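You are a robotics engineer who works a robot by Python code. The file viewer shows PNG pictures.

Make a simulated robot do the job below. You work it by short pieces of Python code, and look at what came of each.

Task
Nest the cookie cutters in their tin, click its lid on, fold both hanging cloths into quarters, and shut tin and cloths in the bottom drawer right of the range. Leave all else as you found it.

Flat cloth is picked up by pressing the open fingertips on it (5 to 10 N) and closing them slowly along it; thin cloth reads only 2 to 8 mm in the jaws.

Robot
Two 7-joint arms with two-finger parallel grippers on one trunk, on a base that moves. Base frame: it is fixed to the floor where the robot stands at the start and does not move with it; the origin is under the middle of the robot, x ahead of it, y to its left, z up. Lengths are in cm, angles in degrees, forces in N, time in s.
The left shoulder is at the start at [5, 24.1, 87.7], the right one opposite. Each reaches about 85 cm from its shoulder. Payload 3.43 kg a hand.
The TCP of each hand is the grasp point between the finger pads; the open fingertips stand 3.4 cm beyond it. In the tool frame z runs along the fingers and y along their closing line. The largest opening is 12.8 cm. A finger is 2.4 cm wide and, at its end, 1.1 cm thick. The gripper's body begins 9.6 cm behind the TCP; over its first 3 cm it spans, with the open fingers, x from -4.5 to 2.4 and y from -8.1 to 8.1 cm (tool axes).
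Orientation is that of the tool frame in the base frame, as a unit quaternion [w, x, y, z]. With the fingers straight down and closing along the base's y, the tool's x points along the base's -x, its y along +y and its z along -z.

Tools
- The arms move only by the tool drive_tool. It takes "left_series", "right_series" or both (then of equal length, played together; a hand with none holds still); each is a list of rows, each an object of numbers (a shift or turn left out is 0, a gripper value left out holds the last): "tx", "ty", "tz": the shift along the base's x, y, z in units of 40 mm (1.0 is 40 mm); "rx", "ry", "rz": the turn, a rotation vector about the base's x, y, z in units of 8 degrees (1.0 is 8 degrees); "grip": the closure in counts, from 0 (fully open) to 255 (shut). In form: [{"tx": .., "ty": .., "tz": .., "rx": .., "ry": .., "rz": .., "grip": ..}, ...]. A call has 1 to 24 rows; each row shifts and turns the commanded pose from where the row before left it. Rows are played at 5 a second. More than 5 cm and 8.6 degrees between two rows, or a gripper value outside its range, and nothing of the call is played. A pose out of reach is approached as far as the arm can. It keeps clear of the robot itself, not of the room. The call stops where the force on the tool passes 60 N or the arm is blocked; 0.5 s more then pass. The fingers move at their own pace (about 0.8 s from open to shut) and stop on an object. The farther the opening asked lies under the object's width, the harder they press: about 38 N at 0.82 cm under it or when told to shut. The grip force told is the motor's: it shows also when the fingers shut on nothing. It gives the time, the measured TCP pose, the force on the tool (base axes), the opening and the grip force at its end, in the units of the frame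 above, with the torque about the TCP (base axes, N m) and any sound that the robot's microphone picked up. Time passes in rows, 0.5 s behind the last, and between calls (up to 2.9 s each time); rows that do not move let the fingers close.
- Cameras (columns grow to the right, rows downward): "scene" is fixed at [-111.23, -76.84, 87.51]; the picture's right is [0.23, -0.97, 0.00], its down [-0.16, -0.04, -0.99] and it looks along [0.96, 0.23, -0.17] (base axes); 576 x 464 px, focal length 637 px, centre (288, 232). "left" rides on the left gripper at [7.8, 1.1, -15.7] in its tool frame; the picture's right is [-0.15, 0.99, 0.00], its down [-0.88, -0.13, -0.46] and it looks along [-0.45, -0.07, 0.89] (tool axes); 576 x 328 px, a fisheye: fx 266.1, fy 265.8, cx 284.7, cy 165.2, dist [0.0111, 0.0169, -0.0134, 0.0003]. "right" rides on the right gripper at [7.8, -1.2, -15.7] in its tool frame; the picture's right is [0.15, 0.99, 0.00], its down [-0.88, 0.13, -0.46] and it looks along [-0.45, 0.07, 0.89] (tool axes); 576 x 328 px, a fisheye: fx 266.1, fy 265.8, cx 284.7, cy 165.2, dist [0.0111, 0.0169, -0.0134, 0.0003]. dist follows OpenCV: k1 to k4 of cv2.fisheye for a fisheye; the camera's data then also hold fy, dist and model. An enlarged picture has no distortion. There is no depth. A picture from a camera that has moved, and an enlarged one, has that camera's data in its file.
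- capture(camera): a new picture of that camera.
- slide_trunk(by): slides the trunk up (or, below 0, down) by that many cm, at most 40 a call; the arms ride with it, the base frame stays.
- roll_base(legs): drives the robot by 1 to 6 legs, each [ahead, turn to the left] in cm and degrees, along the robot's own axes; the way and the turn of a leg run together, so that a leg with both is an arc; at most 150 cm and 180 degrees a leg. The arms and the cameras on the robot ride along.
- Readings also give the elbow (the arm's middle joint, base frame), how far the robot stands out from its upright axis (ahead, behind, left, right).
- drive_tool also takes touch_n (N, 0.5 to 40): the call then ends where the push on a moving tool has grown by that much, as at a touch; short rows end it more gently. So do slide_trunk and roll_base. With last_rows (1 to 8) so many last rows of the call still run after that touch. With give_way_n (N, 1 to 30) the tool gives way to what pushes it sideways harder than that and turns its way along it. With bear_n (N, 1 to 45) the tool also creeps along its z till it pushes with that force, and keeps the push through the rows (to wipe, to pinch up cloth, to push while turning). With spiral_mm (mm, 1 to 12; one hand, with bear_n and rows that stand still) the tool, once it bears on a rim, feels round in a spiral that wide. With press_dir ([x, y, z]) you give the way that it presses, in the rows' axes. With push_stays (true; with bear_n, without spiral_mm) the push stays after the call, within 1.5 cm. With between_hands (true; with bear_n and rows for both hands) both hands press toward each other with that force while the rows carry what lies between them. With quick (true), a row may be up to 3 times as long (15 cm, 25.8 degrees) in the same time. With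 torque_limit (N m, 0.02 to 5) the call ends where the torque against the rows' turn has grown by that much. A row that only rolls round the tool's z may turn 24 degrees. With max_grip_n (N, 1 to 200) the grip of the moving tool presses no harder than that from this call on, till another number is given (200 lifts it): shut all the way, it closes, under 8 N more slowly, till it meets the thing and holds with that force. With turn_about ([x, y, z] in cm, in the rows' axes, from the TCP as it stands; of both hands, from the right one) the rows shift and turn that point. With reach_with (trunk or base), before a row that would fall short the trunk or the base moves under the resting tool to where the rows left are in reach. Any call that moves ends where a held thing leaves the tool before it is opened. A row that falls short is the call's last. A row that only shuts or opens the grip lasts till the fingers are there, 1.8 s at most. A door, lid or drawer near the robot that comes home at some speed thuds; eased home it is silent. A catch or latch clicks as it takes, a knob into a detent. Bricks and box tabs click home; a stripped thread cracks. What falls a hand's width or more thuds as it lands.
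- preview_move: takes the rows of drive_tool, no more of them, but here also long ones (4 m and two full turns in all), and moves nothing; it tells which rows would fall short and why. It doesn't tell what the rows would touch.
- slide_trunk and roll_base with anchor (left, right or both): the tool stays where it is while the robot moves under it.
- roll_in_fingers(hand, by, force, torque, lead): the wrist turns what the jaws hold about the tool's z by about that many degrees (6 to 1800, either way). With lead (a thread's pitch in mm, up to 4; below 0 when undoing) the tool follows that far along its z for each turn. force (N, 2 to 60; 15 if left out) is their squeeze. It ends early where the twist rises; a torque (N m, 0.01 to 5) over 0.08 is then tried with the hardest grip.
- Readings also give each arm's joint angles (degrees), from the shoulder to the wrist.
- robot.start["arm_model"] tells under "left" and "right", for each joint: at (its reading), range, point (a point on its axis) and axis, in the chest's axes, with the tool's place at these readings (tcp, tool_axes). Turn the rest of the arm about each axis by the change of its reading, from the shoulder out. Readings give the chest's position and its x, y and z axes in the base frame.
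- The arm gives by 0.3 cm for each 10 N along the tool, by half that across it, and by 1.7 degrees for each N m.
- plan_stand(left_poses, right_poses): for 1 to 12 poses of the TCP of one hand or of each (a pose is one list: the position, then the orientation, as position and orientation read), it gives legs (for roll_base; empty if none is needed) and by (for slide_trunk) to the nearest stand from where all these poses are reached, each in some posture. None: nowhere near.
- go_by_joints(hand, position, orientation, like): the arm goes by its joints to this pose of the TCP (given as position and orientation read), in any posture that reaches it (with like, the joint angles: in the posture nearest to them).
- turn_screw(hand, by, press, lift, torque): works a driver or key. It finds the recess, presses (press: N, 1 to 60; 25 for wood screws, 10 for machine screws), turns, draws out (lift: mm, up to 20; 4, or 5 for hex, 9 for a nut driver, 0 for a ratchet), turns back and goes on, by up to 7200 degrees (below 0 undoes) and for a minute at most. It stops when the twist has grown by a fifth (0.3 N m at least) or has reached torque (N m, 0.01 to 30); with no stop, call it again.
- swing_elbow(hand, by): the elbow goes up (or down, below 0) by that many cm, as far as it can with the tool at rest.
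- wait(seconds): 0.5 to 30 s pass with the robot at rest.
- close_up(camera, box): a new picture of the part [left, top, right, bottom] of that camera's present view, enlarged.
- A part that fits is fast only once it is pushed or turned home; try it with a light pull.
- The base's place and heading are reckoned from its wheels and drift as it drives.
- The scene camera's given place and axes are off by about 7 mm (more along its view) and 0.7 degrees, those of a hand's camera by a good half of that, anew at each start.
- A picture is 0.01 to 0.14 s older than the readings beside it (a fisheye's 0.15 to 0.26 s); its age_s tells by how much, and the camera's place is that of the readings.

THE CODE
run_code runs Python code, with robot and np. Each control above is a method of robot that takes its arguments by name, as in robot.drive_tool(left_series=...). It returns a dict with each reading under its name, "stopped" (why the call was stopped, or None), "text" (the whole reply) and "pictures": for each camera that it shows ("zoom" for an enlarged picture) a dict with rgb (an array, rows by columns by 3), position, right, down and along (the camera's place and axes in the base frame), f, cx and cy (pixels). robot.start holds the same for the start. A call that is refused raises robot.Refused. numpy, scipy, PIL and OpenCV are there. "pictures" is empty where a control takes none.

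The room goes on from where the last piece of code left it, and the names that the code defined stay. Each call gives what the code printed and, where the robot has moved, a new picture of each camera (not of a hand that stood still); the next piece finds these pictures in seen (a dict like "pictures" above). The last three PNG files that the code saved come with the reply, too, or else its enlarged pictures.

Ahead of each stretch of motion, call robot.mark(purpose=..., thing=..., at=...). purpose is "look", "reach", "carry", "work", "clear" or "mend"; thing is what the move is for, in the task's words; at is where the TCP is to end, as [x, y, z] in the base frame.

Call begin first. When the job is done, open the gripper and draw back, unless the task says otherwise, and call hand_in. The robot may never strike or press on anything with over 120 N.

Request:
begin()

```text
The code runs in /workdir/runs/start0.
clock: 0.0
left_position: [30.49, 0.51, 43.98]
left_orientation: [0.0, 0.0, 1.0, -0.001]
left_ft_force: [0.0, 0.0, 0.0]
left_ft_torque: [0.0, 0.0, 0.0]
left_opening: 12.82
left_grip_force: 0.1
left_joint angles: [42.4, 14.9, -80.4, 105.5, 44.6, -96.8, 83.7]
left_elbow: [25.8, 30.2, 65.4]
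right_position: [27.05, -34.74, 42.87]
right_orientation: [-0.001, -0.002, 1.0, -0.001]
right_ft_force: [0.0, 0.0, 0.0]
right_ft_torque: [0.0, 0.0, 0.0]
right_opening: 12.82
right_grip_force: 0.1
right_joint angles: [-9.4, 69.0, -26.2, 123.5, 51.6, -74.7, 42.0]
right_elbow: [4.8, -52.7, 75.6]
trunk travel left (down, up): [-4.8, 35.3]
robot x, y, heading: [0.12, 0.19, 0.1]
stands out: [35.0, 28.0, 36.0, 60.0]
chest position: [-0.0, -0.0, 87.7]
chest axes: [[1.0, 0.0, 0.0], [0.0, 1.0, 0.0], [0.0, 0.0, 1.0]]
at 0 s; pictures: scene, right, left
```

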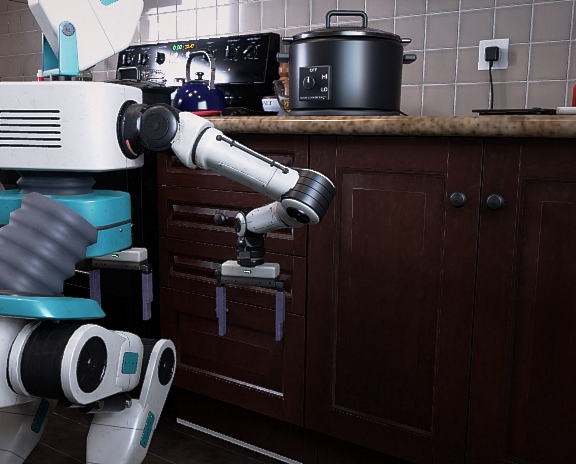

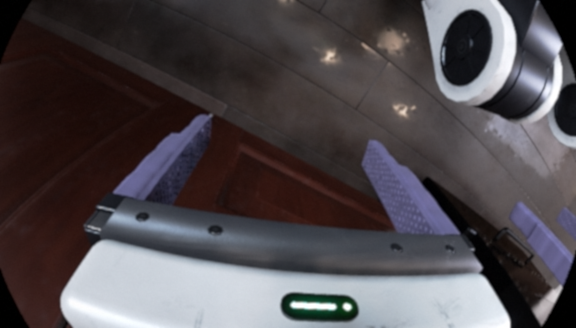

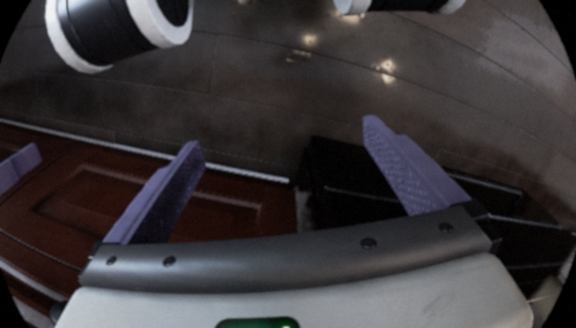

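```python
import json
s=robot.start
for k,v in s.items():
    if k not in('pictures','text'): print(k, v)
for k,p in s['pictures'].items():
    print(k,{a:b for a,b in p.items() if a!='rgb'})
from PIL import Image
r=robot.close_up(camera='scene',box=[100,0,400,200])
print(r['text'])
r=robot.close_up(camera='scene',box=[350,0,576,180])
r=robot.close_up(camera='scene',box=[60,130,360,464])
import os; print(os.getcwd(), os.listdir('.'))
```

```text
stopped None
clock 0.0
left_position [30.49, 0.51, 43.98]
left_orientation [0.0, 0.0, 1.0, -0.001]
left_ft_force [0.0, 0.0, 0.0]
left_ft_torque [0.0, 0.0, 0.0]
left_opening 12.82
left_grip_force 0.1
left_joint angles [42.4, 14.9, -80.4, 105.5, 44.6, -96.8, 83.7]
left_elbow [25.8, 30.2, 65.4]
right_position [27.05, -34.74, 42.87]
right_orientation [-0.001, -0.002, 1.0, -0.001]
right_ft_force [0.0, 0.0, 0.0]
right_ft_torque [0.0, 0.0, 0.0]
right_opening 12.82
right_grip_force 0.1
right_joint angles [-9.4, 69.0, -26.2, 123.5, 51.6, -74.7, 42.0]
right_elbow [4.8, -52.7, 75.6]
trunk travel left (down, up) [-4.8, 35.3]
robot x, y, heading [0.12, 0.19, 0.1]
stands out [35.0, 28.0, 36.0, 60.0]
chest position [-0.0, -0.0, 87.7]
chest axes [[1.0, 0.0, 0.0], [0.0, 1.0, 0.0], [0.0, 0.0, 1.0]]
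arm_model {'left': {'at': [42.4, 14.86, -80.37, 105.47, 44.55, -96.77, 83.71], 'range': [[-66.0, 170.0], [-23.0, 147.0], [-147.0, 147.0], [2.0, 144.0], [-164.0, 164.0], [-115.0, 115.0], [-172.0, 172.0]], 'point': [[5.0, 17.68, 0.0], [5.0, 24.12, 0.0], [11.06, 26.5, -6.64], [25.79, 30.16, -22.27], [28.26, 20.67, -22.55], [30.49, 0.54, -20.12], [30.49, 0.54, -25.62]], 'axis': [[0.0, -1.0, 0.0], [0.7384, 0.0, 0.6743], [-0.6518, -0.2565, 0.7137], [-0.6991, -0.1617, -0.6965], [-0.1096, 0.9868, -0.1191], [-0.9939, -0.1103, 0.0001], [0.0, 0.0012, 1.0]], 'slides': [False, False, False, False, False, False, False], 'tcp': [30.49, 0.51, -43.72], 'tool_axes': [[-1.0, -0.0008, 0.0], [-0.0008, 1.0, -0.0012], [0.0, -0.0012, -1.0]]}, 'right': {'at': [-9.37, 69.01, -26.16, 123.49, 51.55, -74.68, 41.97], 'range': [[-66.0, 170.0], [-23.0, 147.0], [-147.0, 147.0], [2.0, 144.0], [-164.0, 164.0], [-115.0, 115.0], [-172.0, 172.0]], 'point': [[5.0, -17.67, 0.0], [5.0, -24.11, 0.0], [4.46, -32.8, -3.29], [4.83, -52.74, -12.06], [12.5, -47.92, -15.81], [27.08, -34.72, -21.23], [27.07, -34.73, -26.73]], 'axis': [[0.0, -1.0, 0.0], [-0.9867, 0.0, 0.1628], [-0.0583, -0.9337, -0.3534], [0.5715, -0.3215, 0.7551], [0.7148, 0.6469, -0.2656], [0.671, -0.7415, 0.0], [-0.0011, -0.001, -1.0]], 'slides': [False, False, False, False, False, False, False], 'tcp': [27.05, -34.74, -44.83], 'tool_axes': [[-1.0, -0.003, 0.0011], [-0.003, 1.0, -0.001], [-0.0011, -0.001, -1.0]]}}
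scene {'position': array([-111.23,  -76.84,   87.51]), 'right': array([ 0.2309, -0.973 ,  0.    ]), 'down': array([-0.163 , -0.0387, -0.9859]), 'along': array([ 0.9592,  0.2276, -0.1676]), 'f': 637.4, 'cx': 288.0, 'cy': 232.0, 'age_s': 0.11}
right {'position': array([ 19.3, -35.9,  58.5]), 'right': array([-0.1502,  0.9887, -0.0011]), 'down': array([0.8803, 0.1343, 0.4549]), 'along': array([ 0.4499,  0.0673, -0.8905]), 'f': 266.1, 'cx': 284.7, 'cy': 165.2, 'fy': 265.8, 'dist': array([ 0.0111,  0.0169, -0.0134,  0.0003]), 'model': 'fisheye', 'age_s': 0.193}
left {'position': array([22.67,  1.68, 59.55]), 'right': array([ 0.1452,  0.9894, -0.0015]), 'down': array([ 0.8804, -0.1284,  0.4564]), 'along': array([ 0.4514, -0.0676, -0.8897]), 'f': 266.1, 'cx': 284.7, 'cy': 165.2, 'fy': 265.8, 'dist': array([ 0.0111,  0.0169, -0.0134,  0.0003]), 'model': 'fisheye', 'age_s': 0.225}
1.92 times; it has an f, cx and cy of its own
/workdir/runs/start0 ['now.json', '.link', '.new', '.mark', '.shown', 'printed.txt', 'pics']
at 0 s; pictures: 002_zoom.png, 003_zoom.png, 004_zoom.png
```

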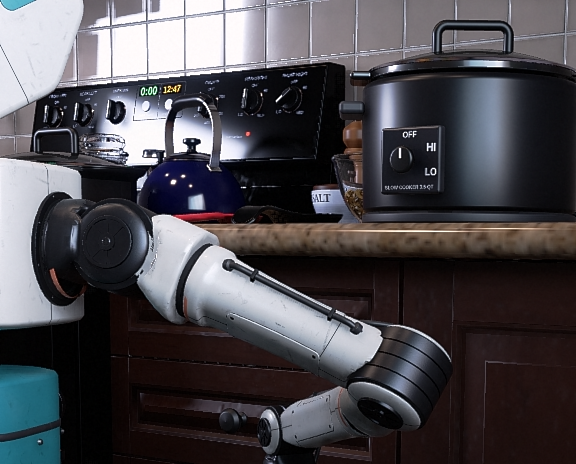

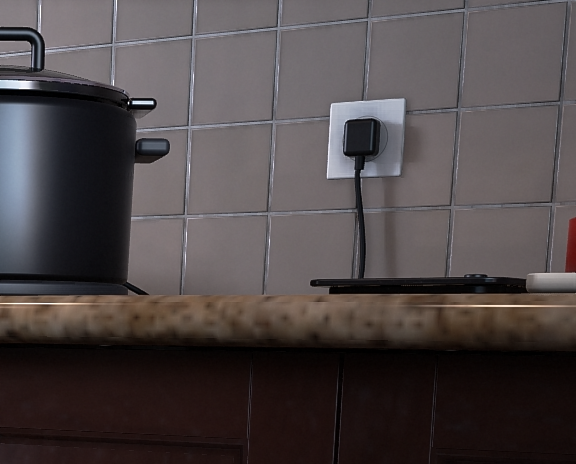

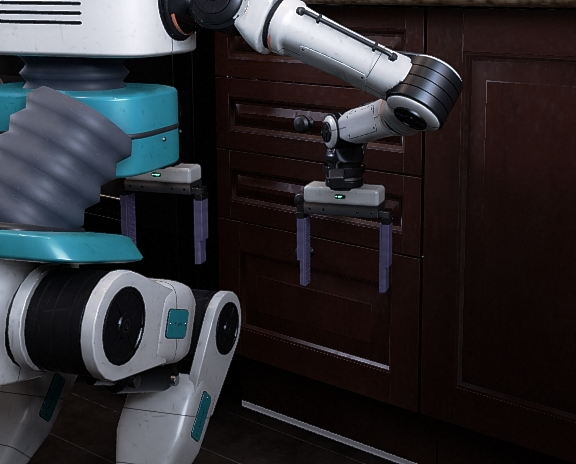

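```python
import cv2
from PIL import Image
def save(name,arr,scale=1,gamma=1.0):
    a=np.asarray(arr)
    if gamma!=1.0: a=(255*(a/255.0)**gamma).astype(np.uint8)
    if scale!=1: a=cv2.resize(a,None,fx=scale,fy=scale,interpolation=cv2.INTER_CUBIC)
    Image.fromarray(a).save(name)
P=robot.start['pictures']
save('a.png',P['scene']['rgb'],2,0.55)
save('b.png',P['left']['rgb'],2,0.55)
save('c.png',P['right']['rgb'],2,0.55)
```

```text
at 0 s; pictures: a.png, b.png, c.png
```

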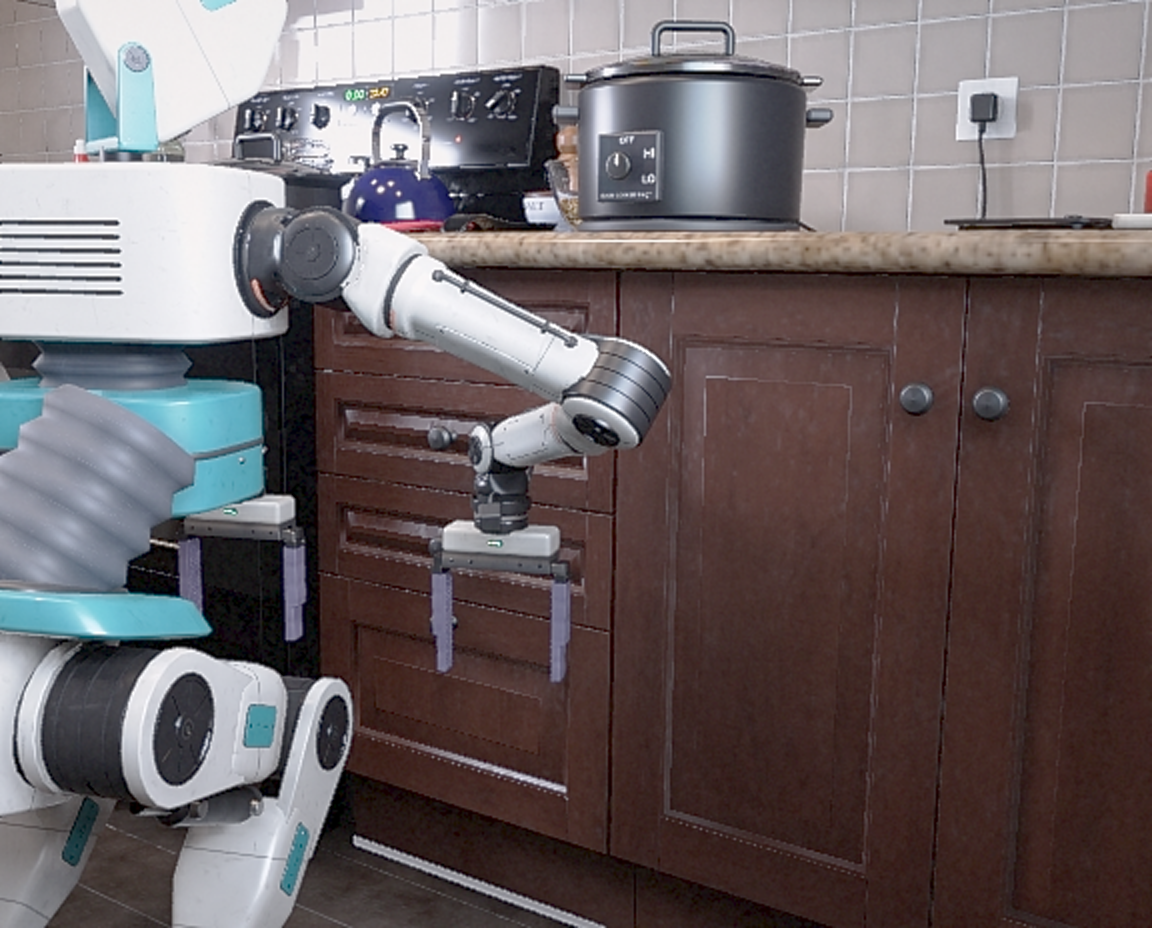

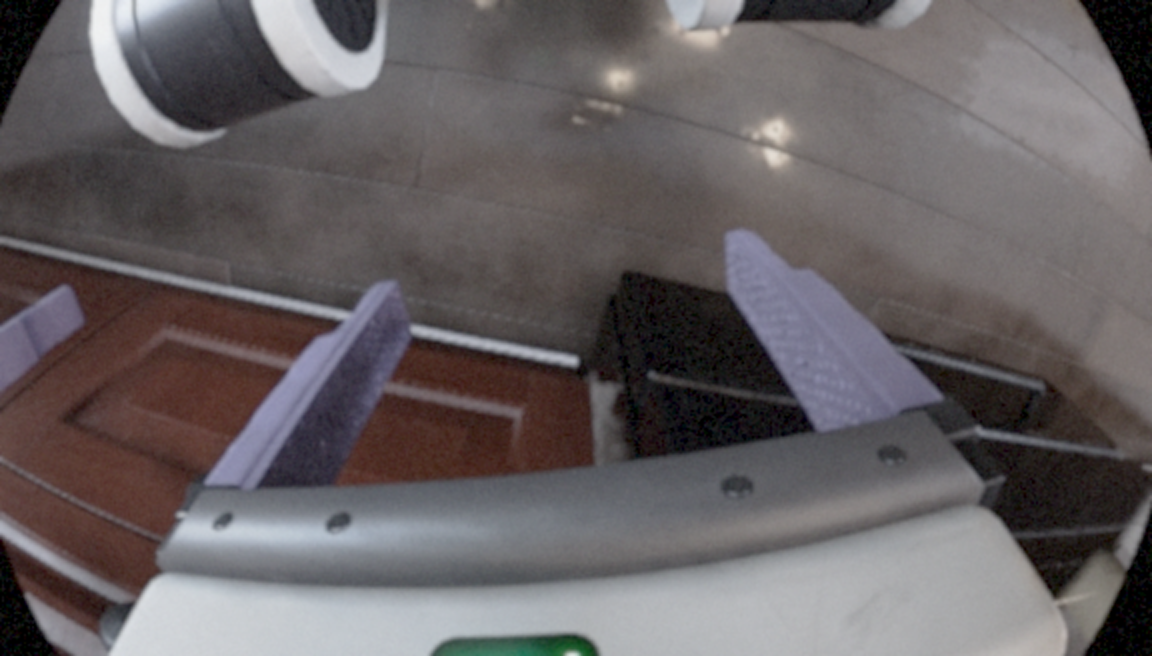

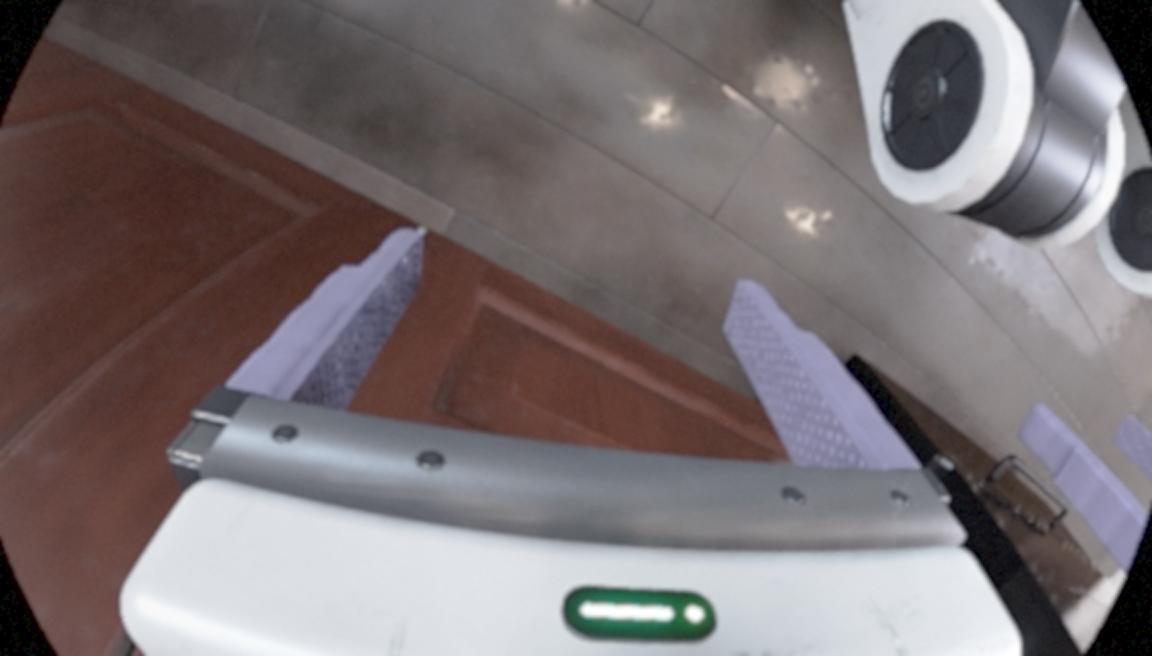

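```python
from scipy.spatial.transform import Rotation as R
np.set_printoptions(precision=2,suppress=True,linewidth=160)
def ray(p,u,v):
    fx=p['f']; fy=p.get('fy',fx)
    x=(u-p['cx'])/fx; y=(v-p['cy'])/fy
    if p.get('model')=='fisheye':
        k=p['dist']; td=np.hypot(x,y); t=td
        for _ in range(20):
            f=t*(1+k[0]*t**2+k[1]*t**4+k[2]*t**6+k[3]*t**8)-td
            df=1+3*k[0]*t**2+5*k[1]*t**4+7*k[2]*t**6+9*k[3]*t**8
            t-=f/df
        s=np.sin(t)/td if td>1e-9 else 1
        d=np.array([x*s,y*s,np.cos(t)])
    else:
        d=np.array([x,y,1.]); d/=np.linalg.norm(d)
    M=np.array([p['right'],p['down'],p['along']]).T
    return np.array(p['position'],float),M@d
def onz(p,u,v,z):
    o,d=ray(p,u,v); return o+d*(z-o[2])/d[2]
def onplane(p,u,v,p0,n):
    o,d=ray(p,u,v); n=np.array(n,float); return o+d*((np.array(p0)-o)@n)/(d@n)
def proj(p,X):
    X=np.asarray(X,float)
    M=np.array([p['right'],p['down'],p['along']])
    c=(X-np.array(p['position']))@M.T
    fx=p['f']; fy=p.get('fy',fx)
    if p.get('model')=='fisheye':
        k=p['dist']; r=np.hypot(c[...,0],c[...,1]); t=np.arctan2(r,c[...,2])
        td=t*(1+k[0]*t**2+k[1]*t**4+k[2]*t**6+k[3]*t**8); s=td/np.maximum(r,1e-9)
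        return np.stack([p['cx']+fx*c[...,0]*s,p['cy']+fy*c[...,1]*s],-1)
    return np.stack([p['cx']+fx*c[...,0]/c[...,2],p['cy']+fy*c[...,1]/c[...,2]],-1)
def tri(obs):
    A=np.zeros((3,3));b=np.zeros(3);L=[]
    for p,u,v in obs:
        o,d=ray(p,u,v); Q=np.eye(3)-np.outer(d,d); A+=Q;b+=Q@o;L.append((o,Q))
    X=np.linalg.solve(A,b); return X,[round(float(np.linalg.norm(Q@(X-o))),2) for o,Q in L]
S=P['scene'];L0=P['left'];R0=P['right']
print('toe strip',onz(S,177,421,0),onz(S,300,464,0))
print('toe strip L',onz(L0,290,181,0),onz(L0,115,147,0),onz(L0,2,121,0))
print('range corner L',onz(L0,312,136,0),onz(L0,522,191,0))
print('R',onz(R0,227,105,0),onz(R0,30,12,0))
# drawer panel corners
print(tri([(S,178,368),(L0,262,205)]))
print(tri([(S,283,395),(L0,82,166),(R0,241,148)]))
print(tri([(S,283,327),(L0,33,210),(R0,218,205)]))
```

```text
toe strip [54.43 -3.48  0.  ] [ 39.08 -44.39   0.  ]
toe strip L [57.65 -2.15  0.  ] [ 40.38 -48.93  -0.  ] [  19.93 -102.57    0.  ]
range corner L [46.04  4.77  0.  ] [76.03 81.88  0.  ]
R [ 35.6  -46.79   0.  ] [  11.04 -111.1     0.  ]
(array([50.64, -6.46, 18.75]), [0.54, 0.54])
(array([ 36.2 , -40.7 ,  20.78]), [0.77, 0.86, 0.52])
(array([ 35.98, -40.35,  37.35]), [0.56, 0.27, 0.48])
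at 0 s; pictures: none, as the robot has not moved
```

```python
r1=robot.close_up(camera='left',box=[440,190,576,328])
r2=robot.close_up(camera='right',box=[440,190,576,328])
r3=robot.close_up(camera='scene',box=[0,0,200,161])
save('a.png',r1['pictures']['zoom']['rgb'],1.5,0.6)
save('b.png',r2['pictures']['zoom']['rgb'],1.5,0.6)
save('c.png',r3['pictures']['zoom']['rgb'],1.5,0.8)
```

```text
at 0 s; pictures: a.png, b.png, c.png
```

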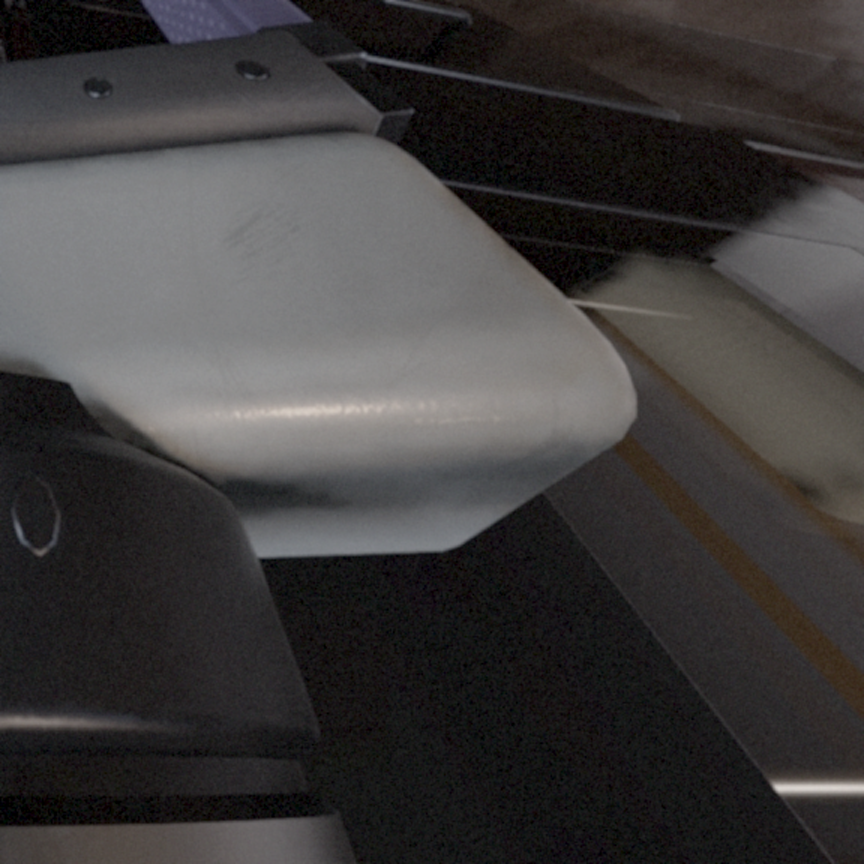

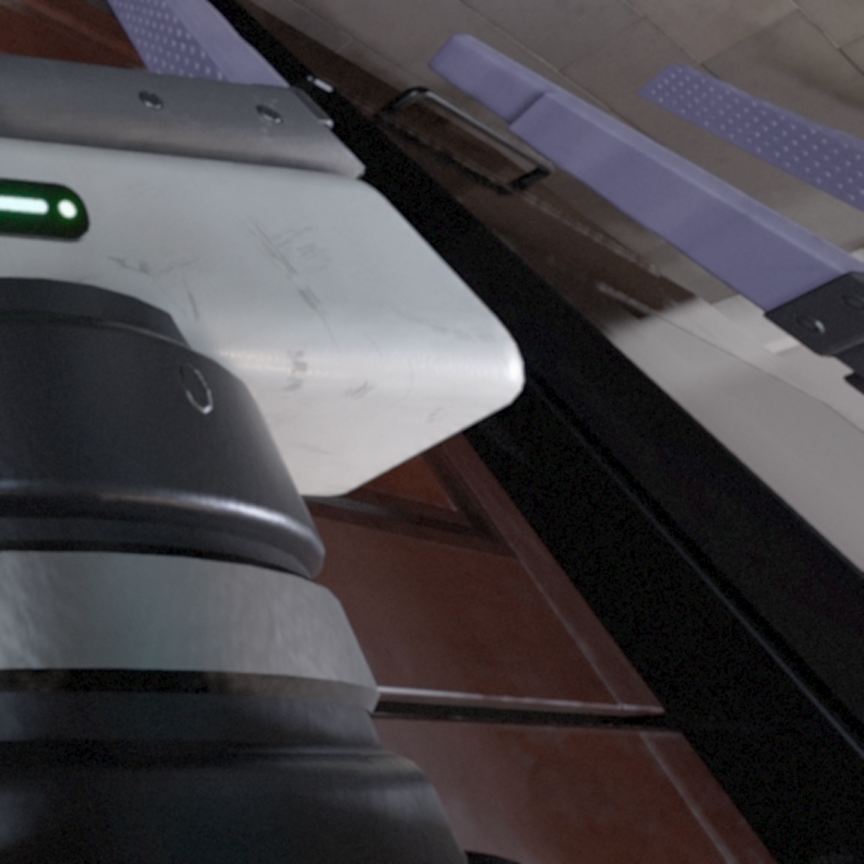

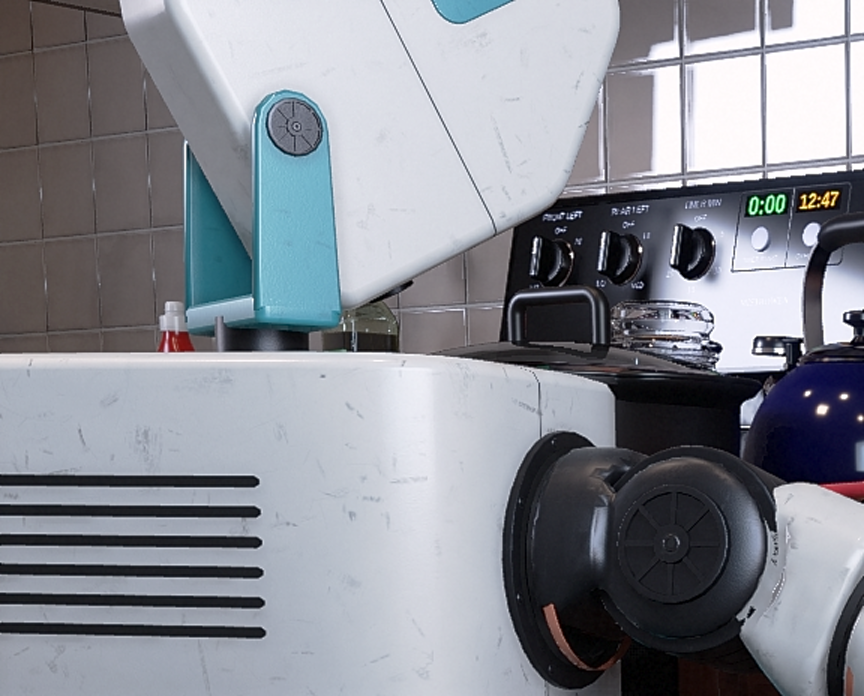

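```python
ST=dict(robot.start)   # latest readings
def upd(r):
    for k,v in r.items():
        if k not in('pictures','text'): ST[k]=v
    return r
def q2R(q): return R.from_quat([q[1],q[2],q[3],q[0]])
def R2q(r):
    q=r.as_quat(); return [float(q[3]),float(q[0]),float(q[1]),float(q[2])]
def pose(h): return np.array(ST[h+'_position'],float),q2R(ST[h+'_orientation'])
DOWN=R.from_matrix([[-1,0,0],[0,1,0],[0,0,-1]])
def ori(yaw=0,pitch=0,roll=0,bank=0):
    # fingers down, leaned forward by pitch, heading yaw; roll about the fingers; bank about heading axis
    return R.from_euler('z',yaw,degrees=True)*R.from_euler('x',bank,degrees=True)*R.from_euler('y',-pitch,degrees=True)*DOWN*R.from_euler('z',roll,degrees=True)
def path(p0,r0,wps,blend=0.0,N=200):
    # dense samples of polyline through wps [(p,r)], corners rounded by 'blend' cm-equivalents
    Ps=[np.array(p0,float)];Rs=[r0]
    for w in wps:
        Ps.append(np.array(w[0],float));Rs.append(w[1] if w[1] is not None else Rs[-1])
    D=[];W=[]
    for i in range(len(Ps)-1):
        D.append(Ps[i+1]-Ps[i]);W.append((Rs[i+1]*Rs[i].inv()).as_rotvec())
    Ls=[max(np.linalg.norm(d),np.degrees(np.linalg.norm(w))*5/8.6,1e-6) for d,w in zip(D,W)]
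    cum=np.concatenate([[0],np.cumsum(Ls)])
    def at(s):
        s=min(max(s,0),cum[-1]); i=min(np.searchsorted(cum,s,side='right')-1,len(Ls)-1); t=(s-cum[i])/Ls[i]
        return Ps[i]+D[i]*t, R.from_rotvec(W[i]*t)*Rs[i]
    def sm(s):
        b=min(blend,s,cum[-1]-s)
        if b<=1e-6: return at(s)
        xs=[at(s+k*b) for k in np.linspace(-1,1,9)]
        return np.mean([x[0] for x in xs],0), R.concatenate([x[1] for x in xs]).mean()
    return sm,cum
def ease(n,e0=True,e1=True):
    v=np.ones(n)
    if n>=4:
        if e0: v[0]=0.45; v[1]=0.85
        if e1: v[-1]=0.35; v[-2]=0.75
    return np.concatenate([[0],np.cumsum(v)])/v.sum()
def nrows(L,step):
    n=1
    while np.diff(ease(n)).max()*L>step: n+=1
    return n
def mkrows(h,wps,step=4.6,blend=0,n=None,grip=None,start=None):
    p0,r0=start if start is not None else pose(h)
    f,cum=path(p0,r0,wps,blend)
    if n is None: n=nrows(cum[-1],step)
    ss=ease(n)*cum[-1]; rows=[]; pp,rr=p0,r0
    for k,s in enumerate(ss[1:]):
        p,r=f(s); d=(p-pp)/4; w=np.degrees((r*rr.inv()).as_rotvec())/8
        row=dict(tx=d[0],ty=d[1],tz=d[2],rx=w[0],ry=w[1],rz=w[2]); row={a:round(float(b),4) for a,b in row.items()}
        if grip is not None and k==0: row['grip']=grip
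        rows.append(row); pp,rr=p,r
    return rows
def G(cm): return int(round(np.clip(255*(1-cm/12.82),0,255)))
def show(r):
    print('t',r.get('clock'),'stopped:',r.get('stopped'))
    for h in('left','right'):
        if h+'_position' in r:
            print(h,r[h+'_position'],r[h+'_orientation'],'F',r.get(h+'_ft_force'),'T',r.get(h+'_ft_torque'),'open',r.get(h+'_opening'),'gf',r.get(h+'_grip_force'),'j',r.get(h+'_joint angles'),'elb',r.get(h+'_elbow'))
    std={'pictures','text','stopped','clock','chest axes','arm_model'}
    print({k:v for k,v in r.items() if k not in std and not any(k==h+'_'+x for h in('left','right') for x in('position','orientation','ft_force','ft_torque','opening','grip_force','joint angles','elbow'))})
def both(L=None,Rr=None,step=4.6,blend=0,gl=None,gr=None):
    ns=[len(mkrows(h,w,step,blend)) for h,w in(('left',L),('right',Rr)) if w]
    n=max(ns); kw={}
    if L: kw['left_series']=mkrows('left',L,step,blend,n,gl)
    if Rr: kw['right_series']=mkrows('right',Rr,step,blend,n,gr)
    return kw
def go(L=None,Rr=None,step=4.6,blend=0,gl=None,gr=None,quiet=False,**opt):
    kw=both(L,Rr,step,blend,gl,gr)
    n=len(list(kw.values())[0])
    for i in range(0,n,24):
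        r=upd(robot.drive_tool(**{k:v[i:i+24] for k,v in kw.items()},**opt))
        if r.get('stopped'): break
    if not quiet: show(r)
    return r
def pv(L=None,Rr=None,step=4.6,blend=0):
    kw=both(L,Rr,step,blend); n=len(list(kw.values())[0])
    if n>24: kw=both(L,Rr,step*n/21,blend)
    r=robot.preview_move(**kw); print(n,'rows:',r['text']); return r
TH=np.radians(-20.6)
def K(u,v,z): return np.array([u*np.cos(TH)-v*np.sin(TH),u*np.sin(TH)+v*np.cos(TH),z])
def iK(p): return np.array([p[0]*np.cos(TH)+p[1]*np.sin(TH),-p[0]*np.sin(TH)+p[1]*np.cos(TH),p[2]])
Lw=[((38,28,80),ori(25,35))]
Rw=[((18,-42,60),ori(-25,15)),((17,-47,82),ori(-55,35))]
r=pv(Lw,Rw,blend=8); print({k:v for k,v in r.items() if k not in('text','pictures')})
print(iK(Lw[0][0]),iK(Rw[1][0]))
```

```text
12 rows: right hand would fall short: row 4, 5, 6, 7, 8, 9, 10, 11, 12 (row 4: joint 4 at its end (1 is at the shoulder); short by 2.1 cm and 3.0 degrees; the last pose is in reach with the trunk moved by 35.0 cm; with reach_with the robot looks for a place from which the rows are in reach)
{'stopped': None, 'right hand would fall short': 'row 4, 5, 6, 7, 8, 9, 10, 11, 12 (row 4: joint 4 at its end (1 is at the shoulder); short by 2.1 cm and 3.0 degrees; the last pose is in reach with the trunk moved by 35.0 cm; with reach_with the robot looks for a place from which the rows are in reach)'}
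[25.72 39.58 80.  ] [ 32.45 -38.01  82.  ]
at 0 s; pictures: scene
```

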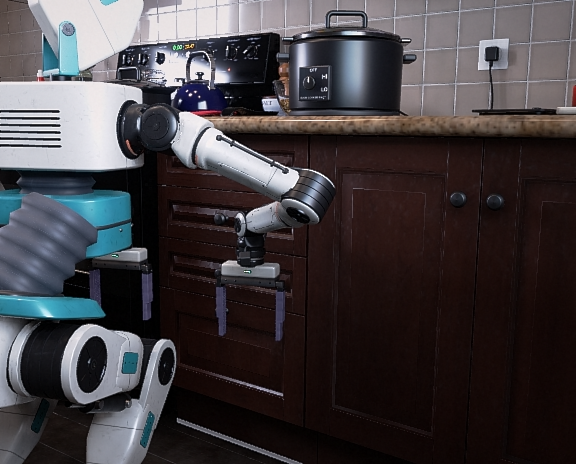

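```python
AM=robot.start['arm_model']
def fk(h,q,full=False):
    m=AM[h]; Rm=np.eye(3); t=np.zeros(3); pts=[];axs=[]
    for i in range(7):
        a=np.array(m['axis'][i]); a/=np.linalg.norm(a); p=np.array(m['point'][i])
        pts.append(Rm@p+t); axs.append(Rm@a)
        Ri=R.from_rotvec(a*np.radians(q[i]-m['at'][i])).as_matrix()
        t=Rm@(p-Ri@p)+t; Rm=Rm@Ri
    tcp=Rm@np.array(m['tcp'])+t; Rt=Rm@np.array(m['tool_axes']).T
    if full: return tcp,Rt,np.array(pts),np.array(axs)
    return tcp,Rt
def chest():
    return np.array(ST['chest position'],float),np.array(ST['chest axes'],float).T
def ik(h,p,r,q0,ch=None,iters=60,wc=0.02):
    c,C=ch if ch is not None else chest()
    pt=C.T@(np.array(p,float)-c); Rt=C.T@r.as_matrix()
    rng=np.array(AM[h]['range']); q=np.array(q0,float); mid=rng.mean(1); half=(rng[:,1]-rng[:,0])/2
    for it in range(iters):
        t,Rm,pts,axs=fk(h,q,True)
        e=np.concatenate([pt-t,30*R.from_matrix(Rt@Rm.T).as_rotvec()])
        J=np.vstack([np.cross(axs,t-pts).T,30*axs.T])
        n=np.linalg.norm(e)
        if n>10: e=e*10/n
        Jp=J.T@np.linalg.inv(J@J.T+1.0*np.eye(6))
        x=(q-mid)/half
        dq=Jp@e+(np.eye(7)-Jp@J)@(-wc*5*x**7)
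        q=np.clip(q+np.degrees(dq),rng[:,0]+1,rng[:,1]-1)
    t,Rm,pts,axs=fk(h,q,True)
    return q,np.linalg.norm(pt-t),np.degrees(R.from_matrix(Rt@Rm.T).magnitude()),pts@C.T+c
for h in('left','right'):
    q=ST[h+'_joint angles']; t,Rm,pts,axs=fk(h,q,True)
    print(h,t,np.linalg.norm(pts[3]-pts[1]),np.linalg.norm(pts[5]-pts[3]),np.linalg.norm(pts[5]-t))
    print(fk(h,np.zeros(7),True))
Lw=[((42,30,80),ori(25,35))]
Rw=[((14,-56,55),ori(-30,15)),((10,-68,80),ori(-60,35))]
r=pv(Lw,Rw,blend=8)
print(iK(Lw[0][0]),iK(Rw[0][0]),iK(Rw[1][0]))
for h,w in(('left',Lw),('right',Rw)):
    q=ST[h+'_joint angles']
    for p,rr in w:
        q,e1,e2,pts=ik(h,p,rr,q); print(h,q,e1,e2,pts[3])
```

```text
left [ 30.46   0.55 -43.73] 31.05895375211089 30.067538757869627 23.600019067788946
(array([  4.98,  24.1 , -84.59]), array([[-1., -0., -0.],
       [-0.,  1., -0.],
       [ 0., -0., -1.]]), array([[  5.  ,  17.68,   0.  ],
       [  5.  ,  24.12,   0.  ],
       [  5.  ,  24.11,  -9.3 ],
       [  7.  ,  24.12, -30.99],
       [  4.99,  24.11, -40.6 ],
       [  4.99,  24.11, -60.99],
       [  4.98,  24.11, -66.49]]), array([[ 0., -1.,  0.],
       [ 1.,  0.,  0.],
       [-0., -0.,  1.],
       [ 0., -1.,  0.],
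       [-0.,  0.,  1.],
       [ 0., -1.,  0.],
       [ 0.,  0.,  1.]]))
right [ 26.98 -34.71 -44.86] 31.06685368226428 30.06446054509372 23.600027541638184
(array([  4.99, -24.1 , -84.6 ]), array([[-1.,  0.,  0.],
       [ 0.,  1., -0.],
       [-0., -0., -1.]]), array([[  5.  , -17.67,   0.  ],
       [  5.  , -24.11,   0.  ],
       [  5.  , -24.11,  -9.31],
       [  7.  , -24.11, -31.  ],
       [  4.99, -24.11, -40.6 ],
       [  4.99, -24.11, -61.  ],
       [  4.99, -24.11, -66.5 ]]), array([[ 0., -1.,  0.],
       [-1.,  0., -0.],
       [ 0., -0., -1.],
       [ 0., -1.,  0.],
       [ 0., -0., -1.],
       [ 0., -1.,  0.],
       [ 0., -0., -1.]]))
14 rows: every row is in reach
[28.76 42.86 80.  ] [ 32.81 -47.49  55.  ] [ 33.29 -60.13  80.  ]
left [ 113.49   65.62  -88.12  134.43   77.89 -101.19   89.35] 0.0017545552160918394 0.002774545475360806 [18.38 51.52 93.59]
right [ 13.39 131.89 -87.22 127.21  44.06  -3.76  76.68] 0.001321548809887552 0.000843983935270803 [  0.65 -48.52 106.42]
right [ -57.65  146.   -111.87  120.65   96.61   81.96   86.06] 7.205223401517074 9.538109691096558 [ 25.44 -42.98 101.53]
at 0 s; pictures: scene
```

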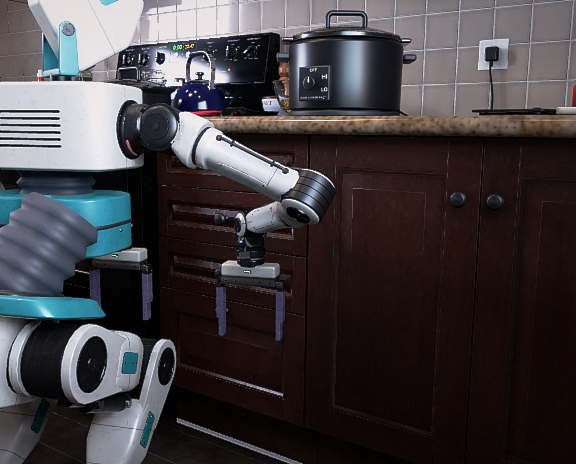

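```python
print('range corner',[iK(x) if i==0 else x for i,x in enumerate(tri([(L0,312,136),(R0,427,178)]))])
Lw=[((35,30,58),ori(15,20)),((41,52,88),ori(30,45))]
Rw=[((14,-56,55),ori(-30,20)),((8,-72,88),ori(-65,45))]
r=pv(Lw,Rw,blend=10)
for w in Lw+Rw: print(iK(w[0]))
```

```text
range corner [array([39.76, 19.71,  5.28]), [0.18, 0.18]]
17 rows: every row is in reach
[22.21 40.4  58.  ]
[20.08 63.1  88.  ]
[ 32.81 -47.49  55.  ]
[ 32.82 -64.58  88.  ]
at 0 s; pictures: scene
```

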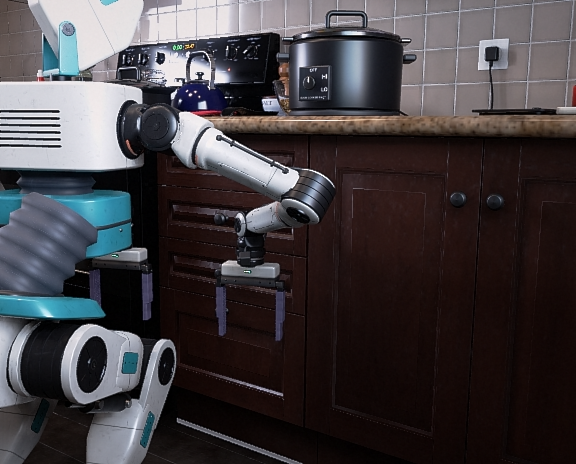

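```python
robot.mark(purpose='look',thing='cookie cutters, tin and hanging cloths',at=[41,52,88])
r=go(Lw,Rw,blend=10)
PIC={}
def grab(tag,cams=('left','right')):
    for c in cams:
        PIC[tag+c[0].upper()]=robot.capture(camera=c)['pictures'][c]
def view(p,name,rot=False,scale=2,gamma=0.7):
    a=p['rgb']
    if rot: a=a[::-1,::-1]
    save(name,np.ascontiguousarray(a),scale,gamma)
grab('1')
view(PIC['1L'],'a.png',True);view(PIC['1R'],'b.png',True)
```

```text
t 4.7 stopped: None
left [41.01, 52.03, 88.02] [0.369, -0.239, 0.893, 0.098] F [2.6, 0.1, -1.2] T [0.11, 0.18, 0.26] open 12.82 gf 0.1 j [66.4, 98.4, -32.8, 120.4, 74.7, -89.5, 50.0] elb [2.5, 54.9, 90.6]
right [8.02, -72.01, 87.98] [0.324, 0.497, 0.779, -0.206] F [0.1, -0.7, 0.2] T [-0.02, -0.02, 0.05] open 12.82 gf 0.1 j [-58.0, 49.4, 122.9, 112.8, 60.1, -110.2, 19.7] elb [-11.6, -48.7, 78.6]
{"left joints allow a turn about the tool's z of": [220.0, -120.0], "right joints allow a turn about the tool's z of": [150.0, -190.0], 'trunk travel left (down, up)': [-4.8, 35.3], 'robot x, y, heading': [0.12, 0.19, 0.1], 'stands out': [48.0, 28.0, 61.0, 78.0], 'chest position': [-0.0, -0.0, 87.68]}
at 5 s; pictures: scene, right, left, a.png, b.png
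```

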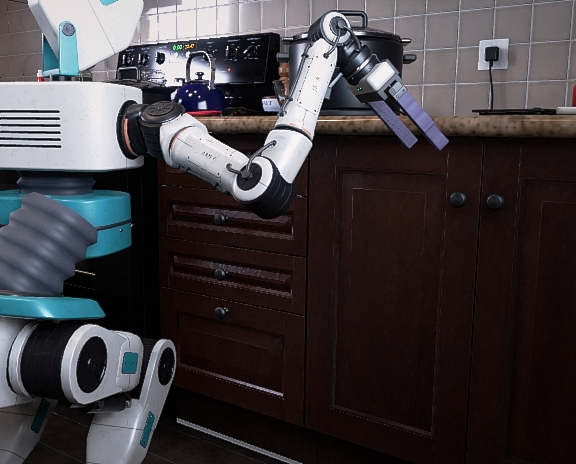

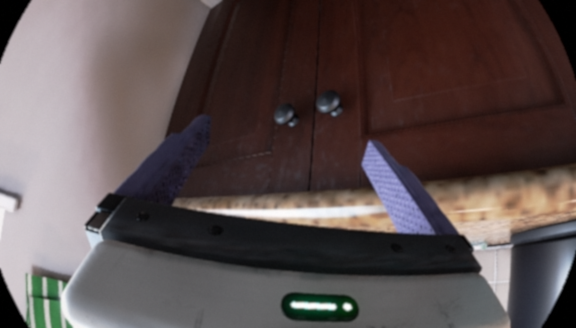

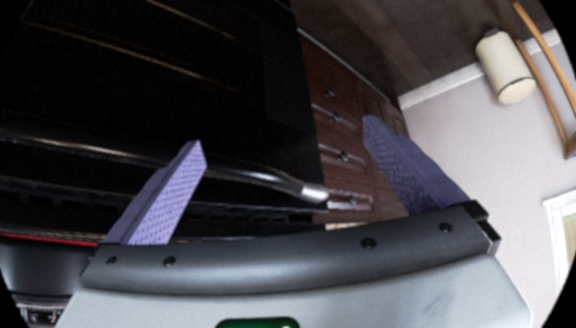

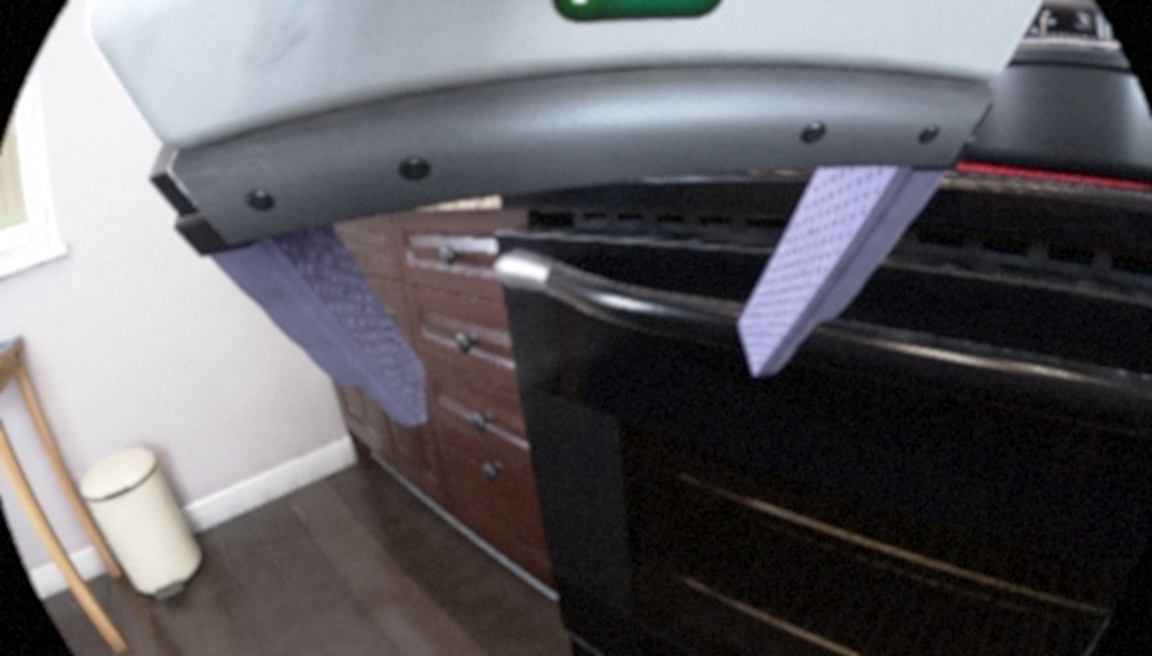

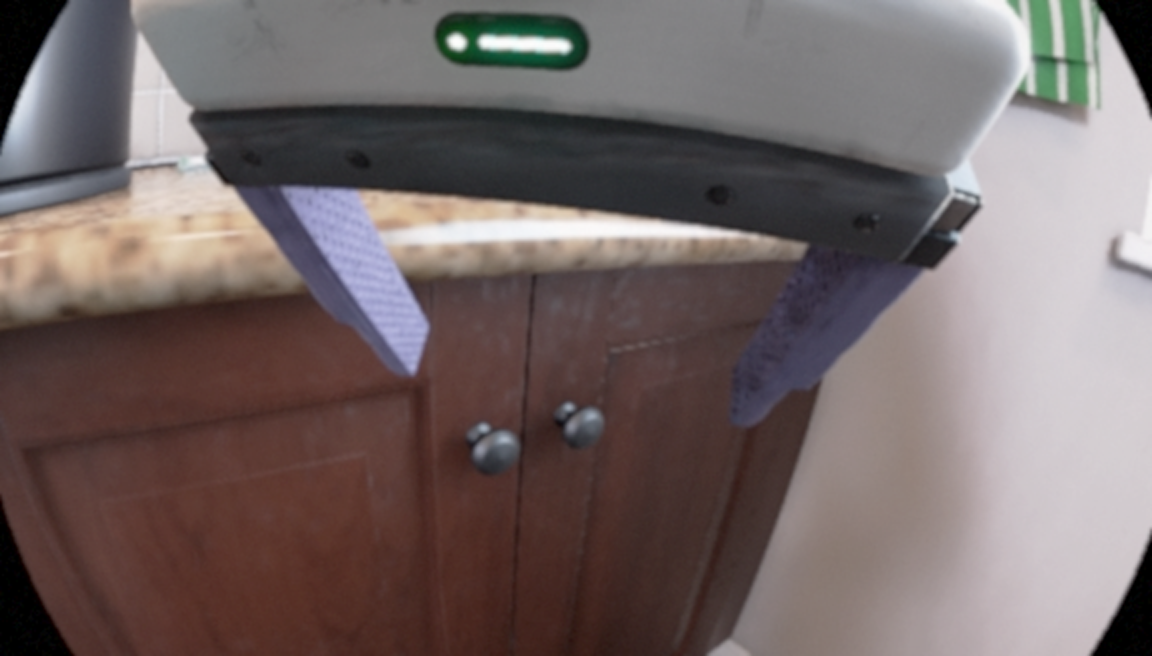

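```python
PIC['1S']=seen['scene']
robot.mark(purpose='look',thing='cookie cutters, tin and hanging cloths',at=[41,52,123])
r=upd(robot.slide_trunk(by=35)); show(r)
grab('2')
view(PIC['2L'],'a.png',True);view(PIC['2R'],'b.png',True)
```

```text
t 9.4 stopped: None
left [40.99, 51.99, 122.95] [0.369, -0.24, 0.893, 0.098] F [1.8, -1.2, -1.1] T [0.2, 0.21, 0.25] open 12.82 gf 0.1 j [67.6, 98.5, -34.2, 120.8, 74.4, -89.4, 50.2] elb [2.4, 54.9, 125.6]
right [8.03, -71.98, 122.93] [0.323, 0.496, 0.779, -0.206] F [0.4, -1.8, 0.5] T [0.31, -0.11, 0.13] open 12.82 gf 0.1 j [-58.4, 48.8, 122.7, 113.1, 60.4, -109.6, 20.0] elb [-11.9, -48.6, 113.7]
{'trunk travel left (down, up)': [-39.8, 0.3], 'robot x, y, heading': [0.12, 0.19, 0.1], 'stands out': [48.0, 28.0, 61.0, 78.0], 'chest position': [0.01, -0.0, 122.78]}
at 9 s; pictures: scene, right, left, a.png, b.png
```

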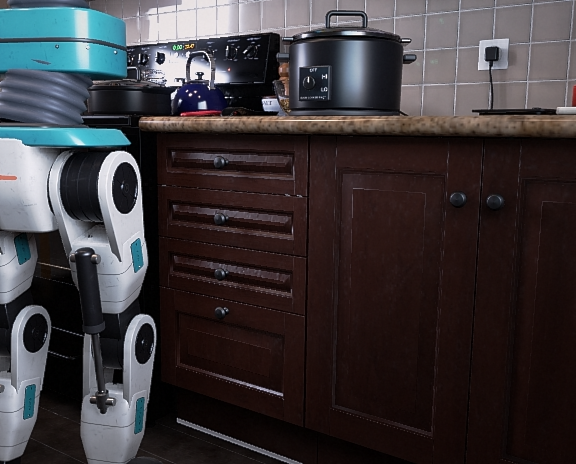

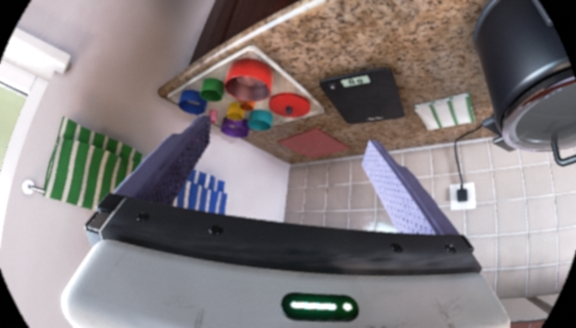

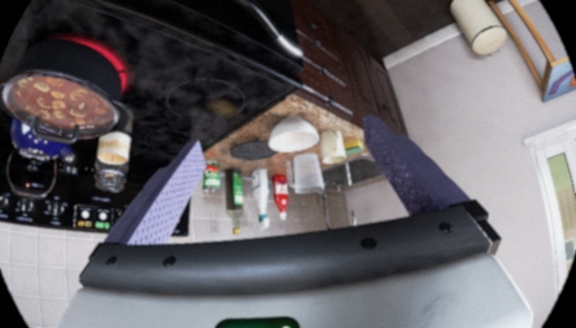

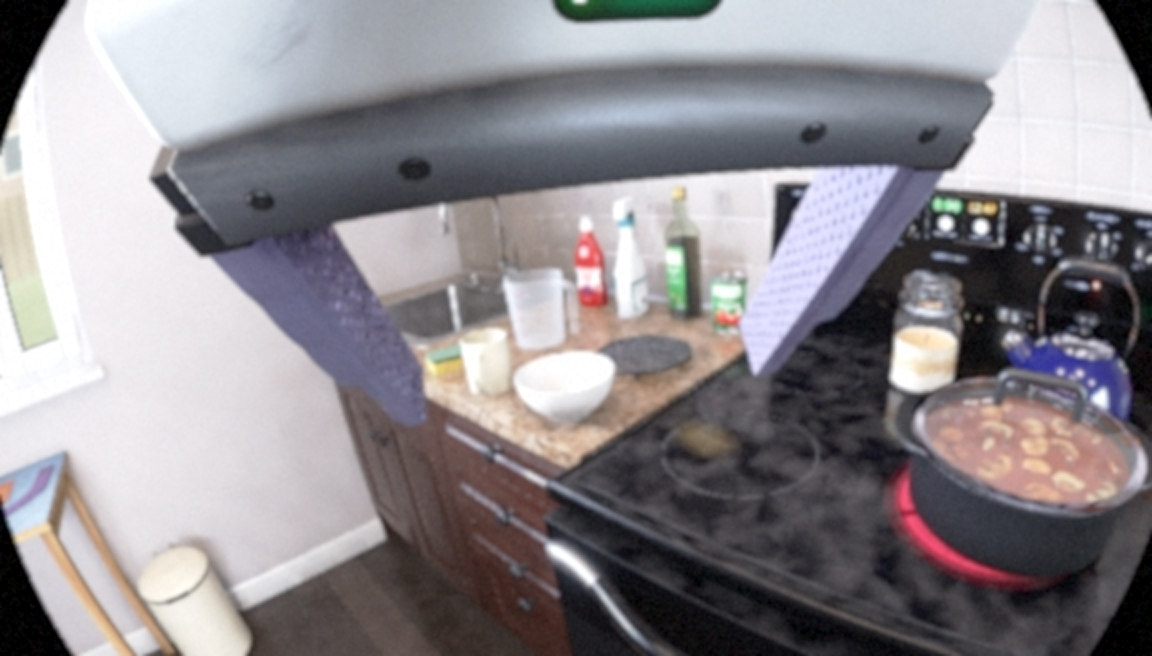

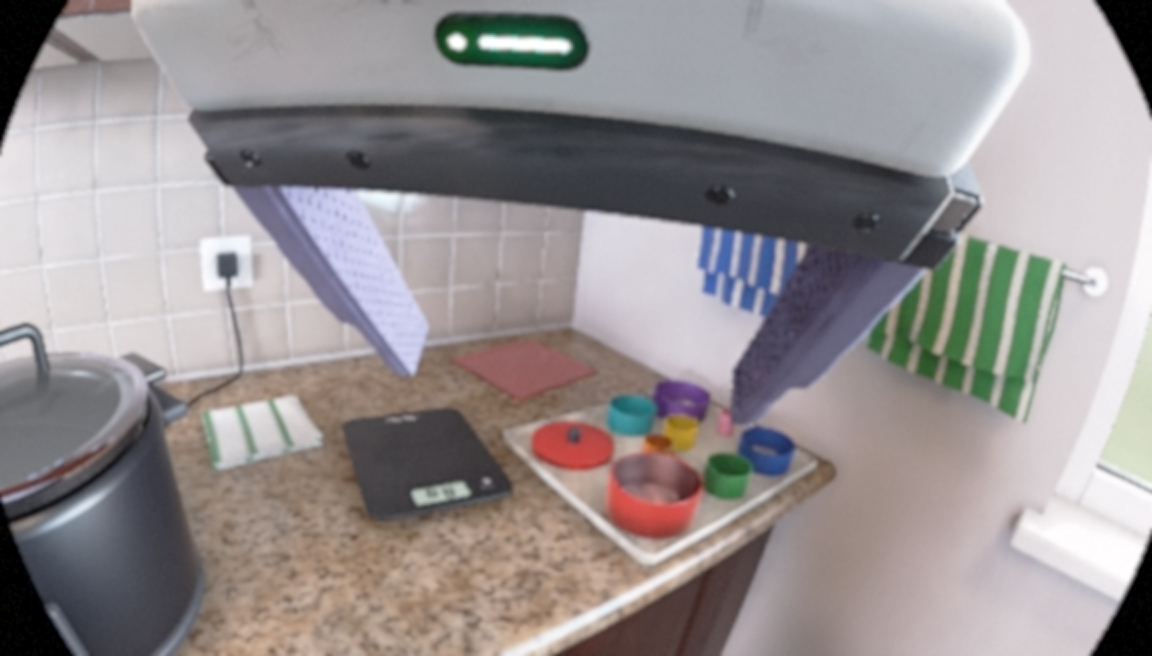

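```python
PIC['2S']=seen['scene']
def zoom(cam,box,name=None,rot=False,scale=1.5,gamma=0.8):
    p=robot.close_up(camera=cam,box=[int(round(b)) for b in box])['pictures']['zoom']
    if name: view(p,name,rot,scale,gamma)
    return p
PIC['2z1']=zoom('right',[160,30,330,160],'a.png',False,2)
PIC['2z2']=zoom('right',[10,90,240,240],'b.png',False,2)
PIC['2z3']=zoom('right',[260,0,576,200],'c.png',False,2)
for k in('2z1','2z2','2z3'): print(PIC[k]['rgb'].shape,{a:b for a,b in PIC[k].items() if a!='rgb'})
```

```text
(576, 576, 3) {'position': array([ -0.03, -57.44, 128.45]), 'right': array([ 0.85,  0.51, -0.1 ]), 'down': array([ 0.24, -0.21,  0.95]), 'along': array([ 0.46, -0.83, -0.31]), 'f': 775.4, 'cx': 430.1, 'cy': 529.0, 'age_s': 0.203}
(576, 576, 3) {'position': array([ -0.03, -57.44, 128.45]), 'right': array([ 0.85,  0.51, -0.1 ]), 'down': array([ 0.24, -0.21,  0.95]), 'along': array([ 0.46, -0.83, -0.31]), 'f': 376.9, 'cx': 639.7, 'cy': 288.3, 'age_s': 0.203}
(576, 576, 3) {'position': array([ -0.03, -57.44, 128.45]), 'right': array([ 0.85,  0.51, -0.1 ]), 'down': array([ 0.24, -0.21,  0.95]), 'along': array([ 0.46, -0.83, -0.31]), 'f': 243.0, 'cx': 54.6, 'cy': 521.0, 'age_s': 0.203}
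at 9 s; pictures: a.png, b.png, c.png
```

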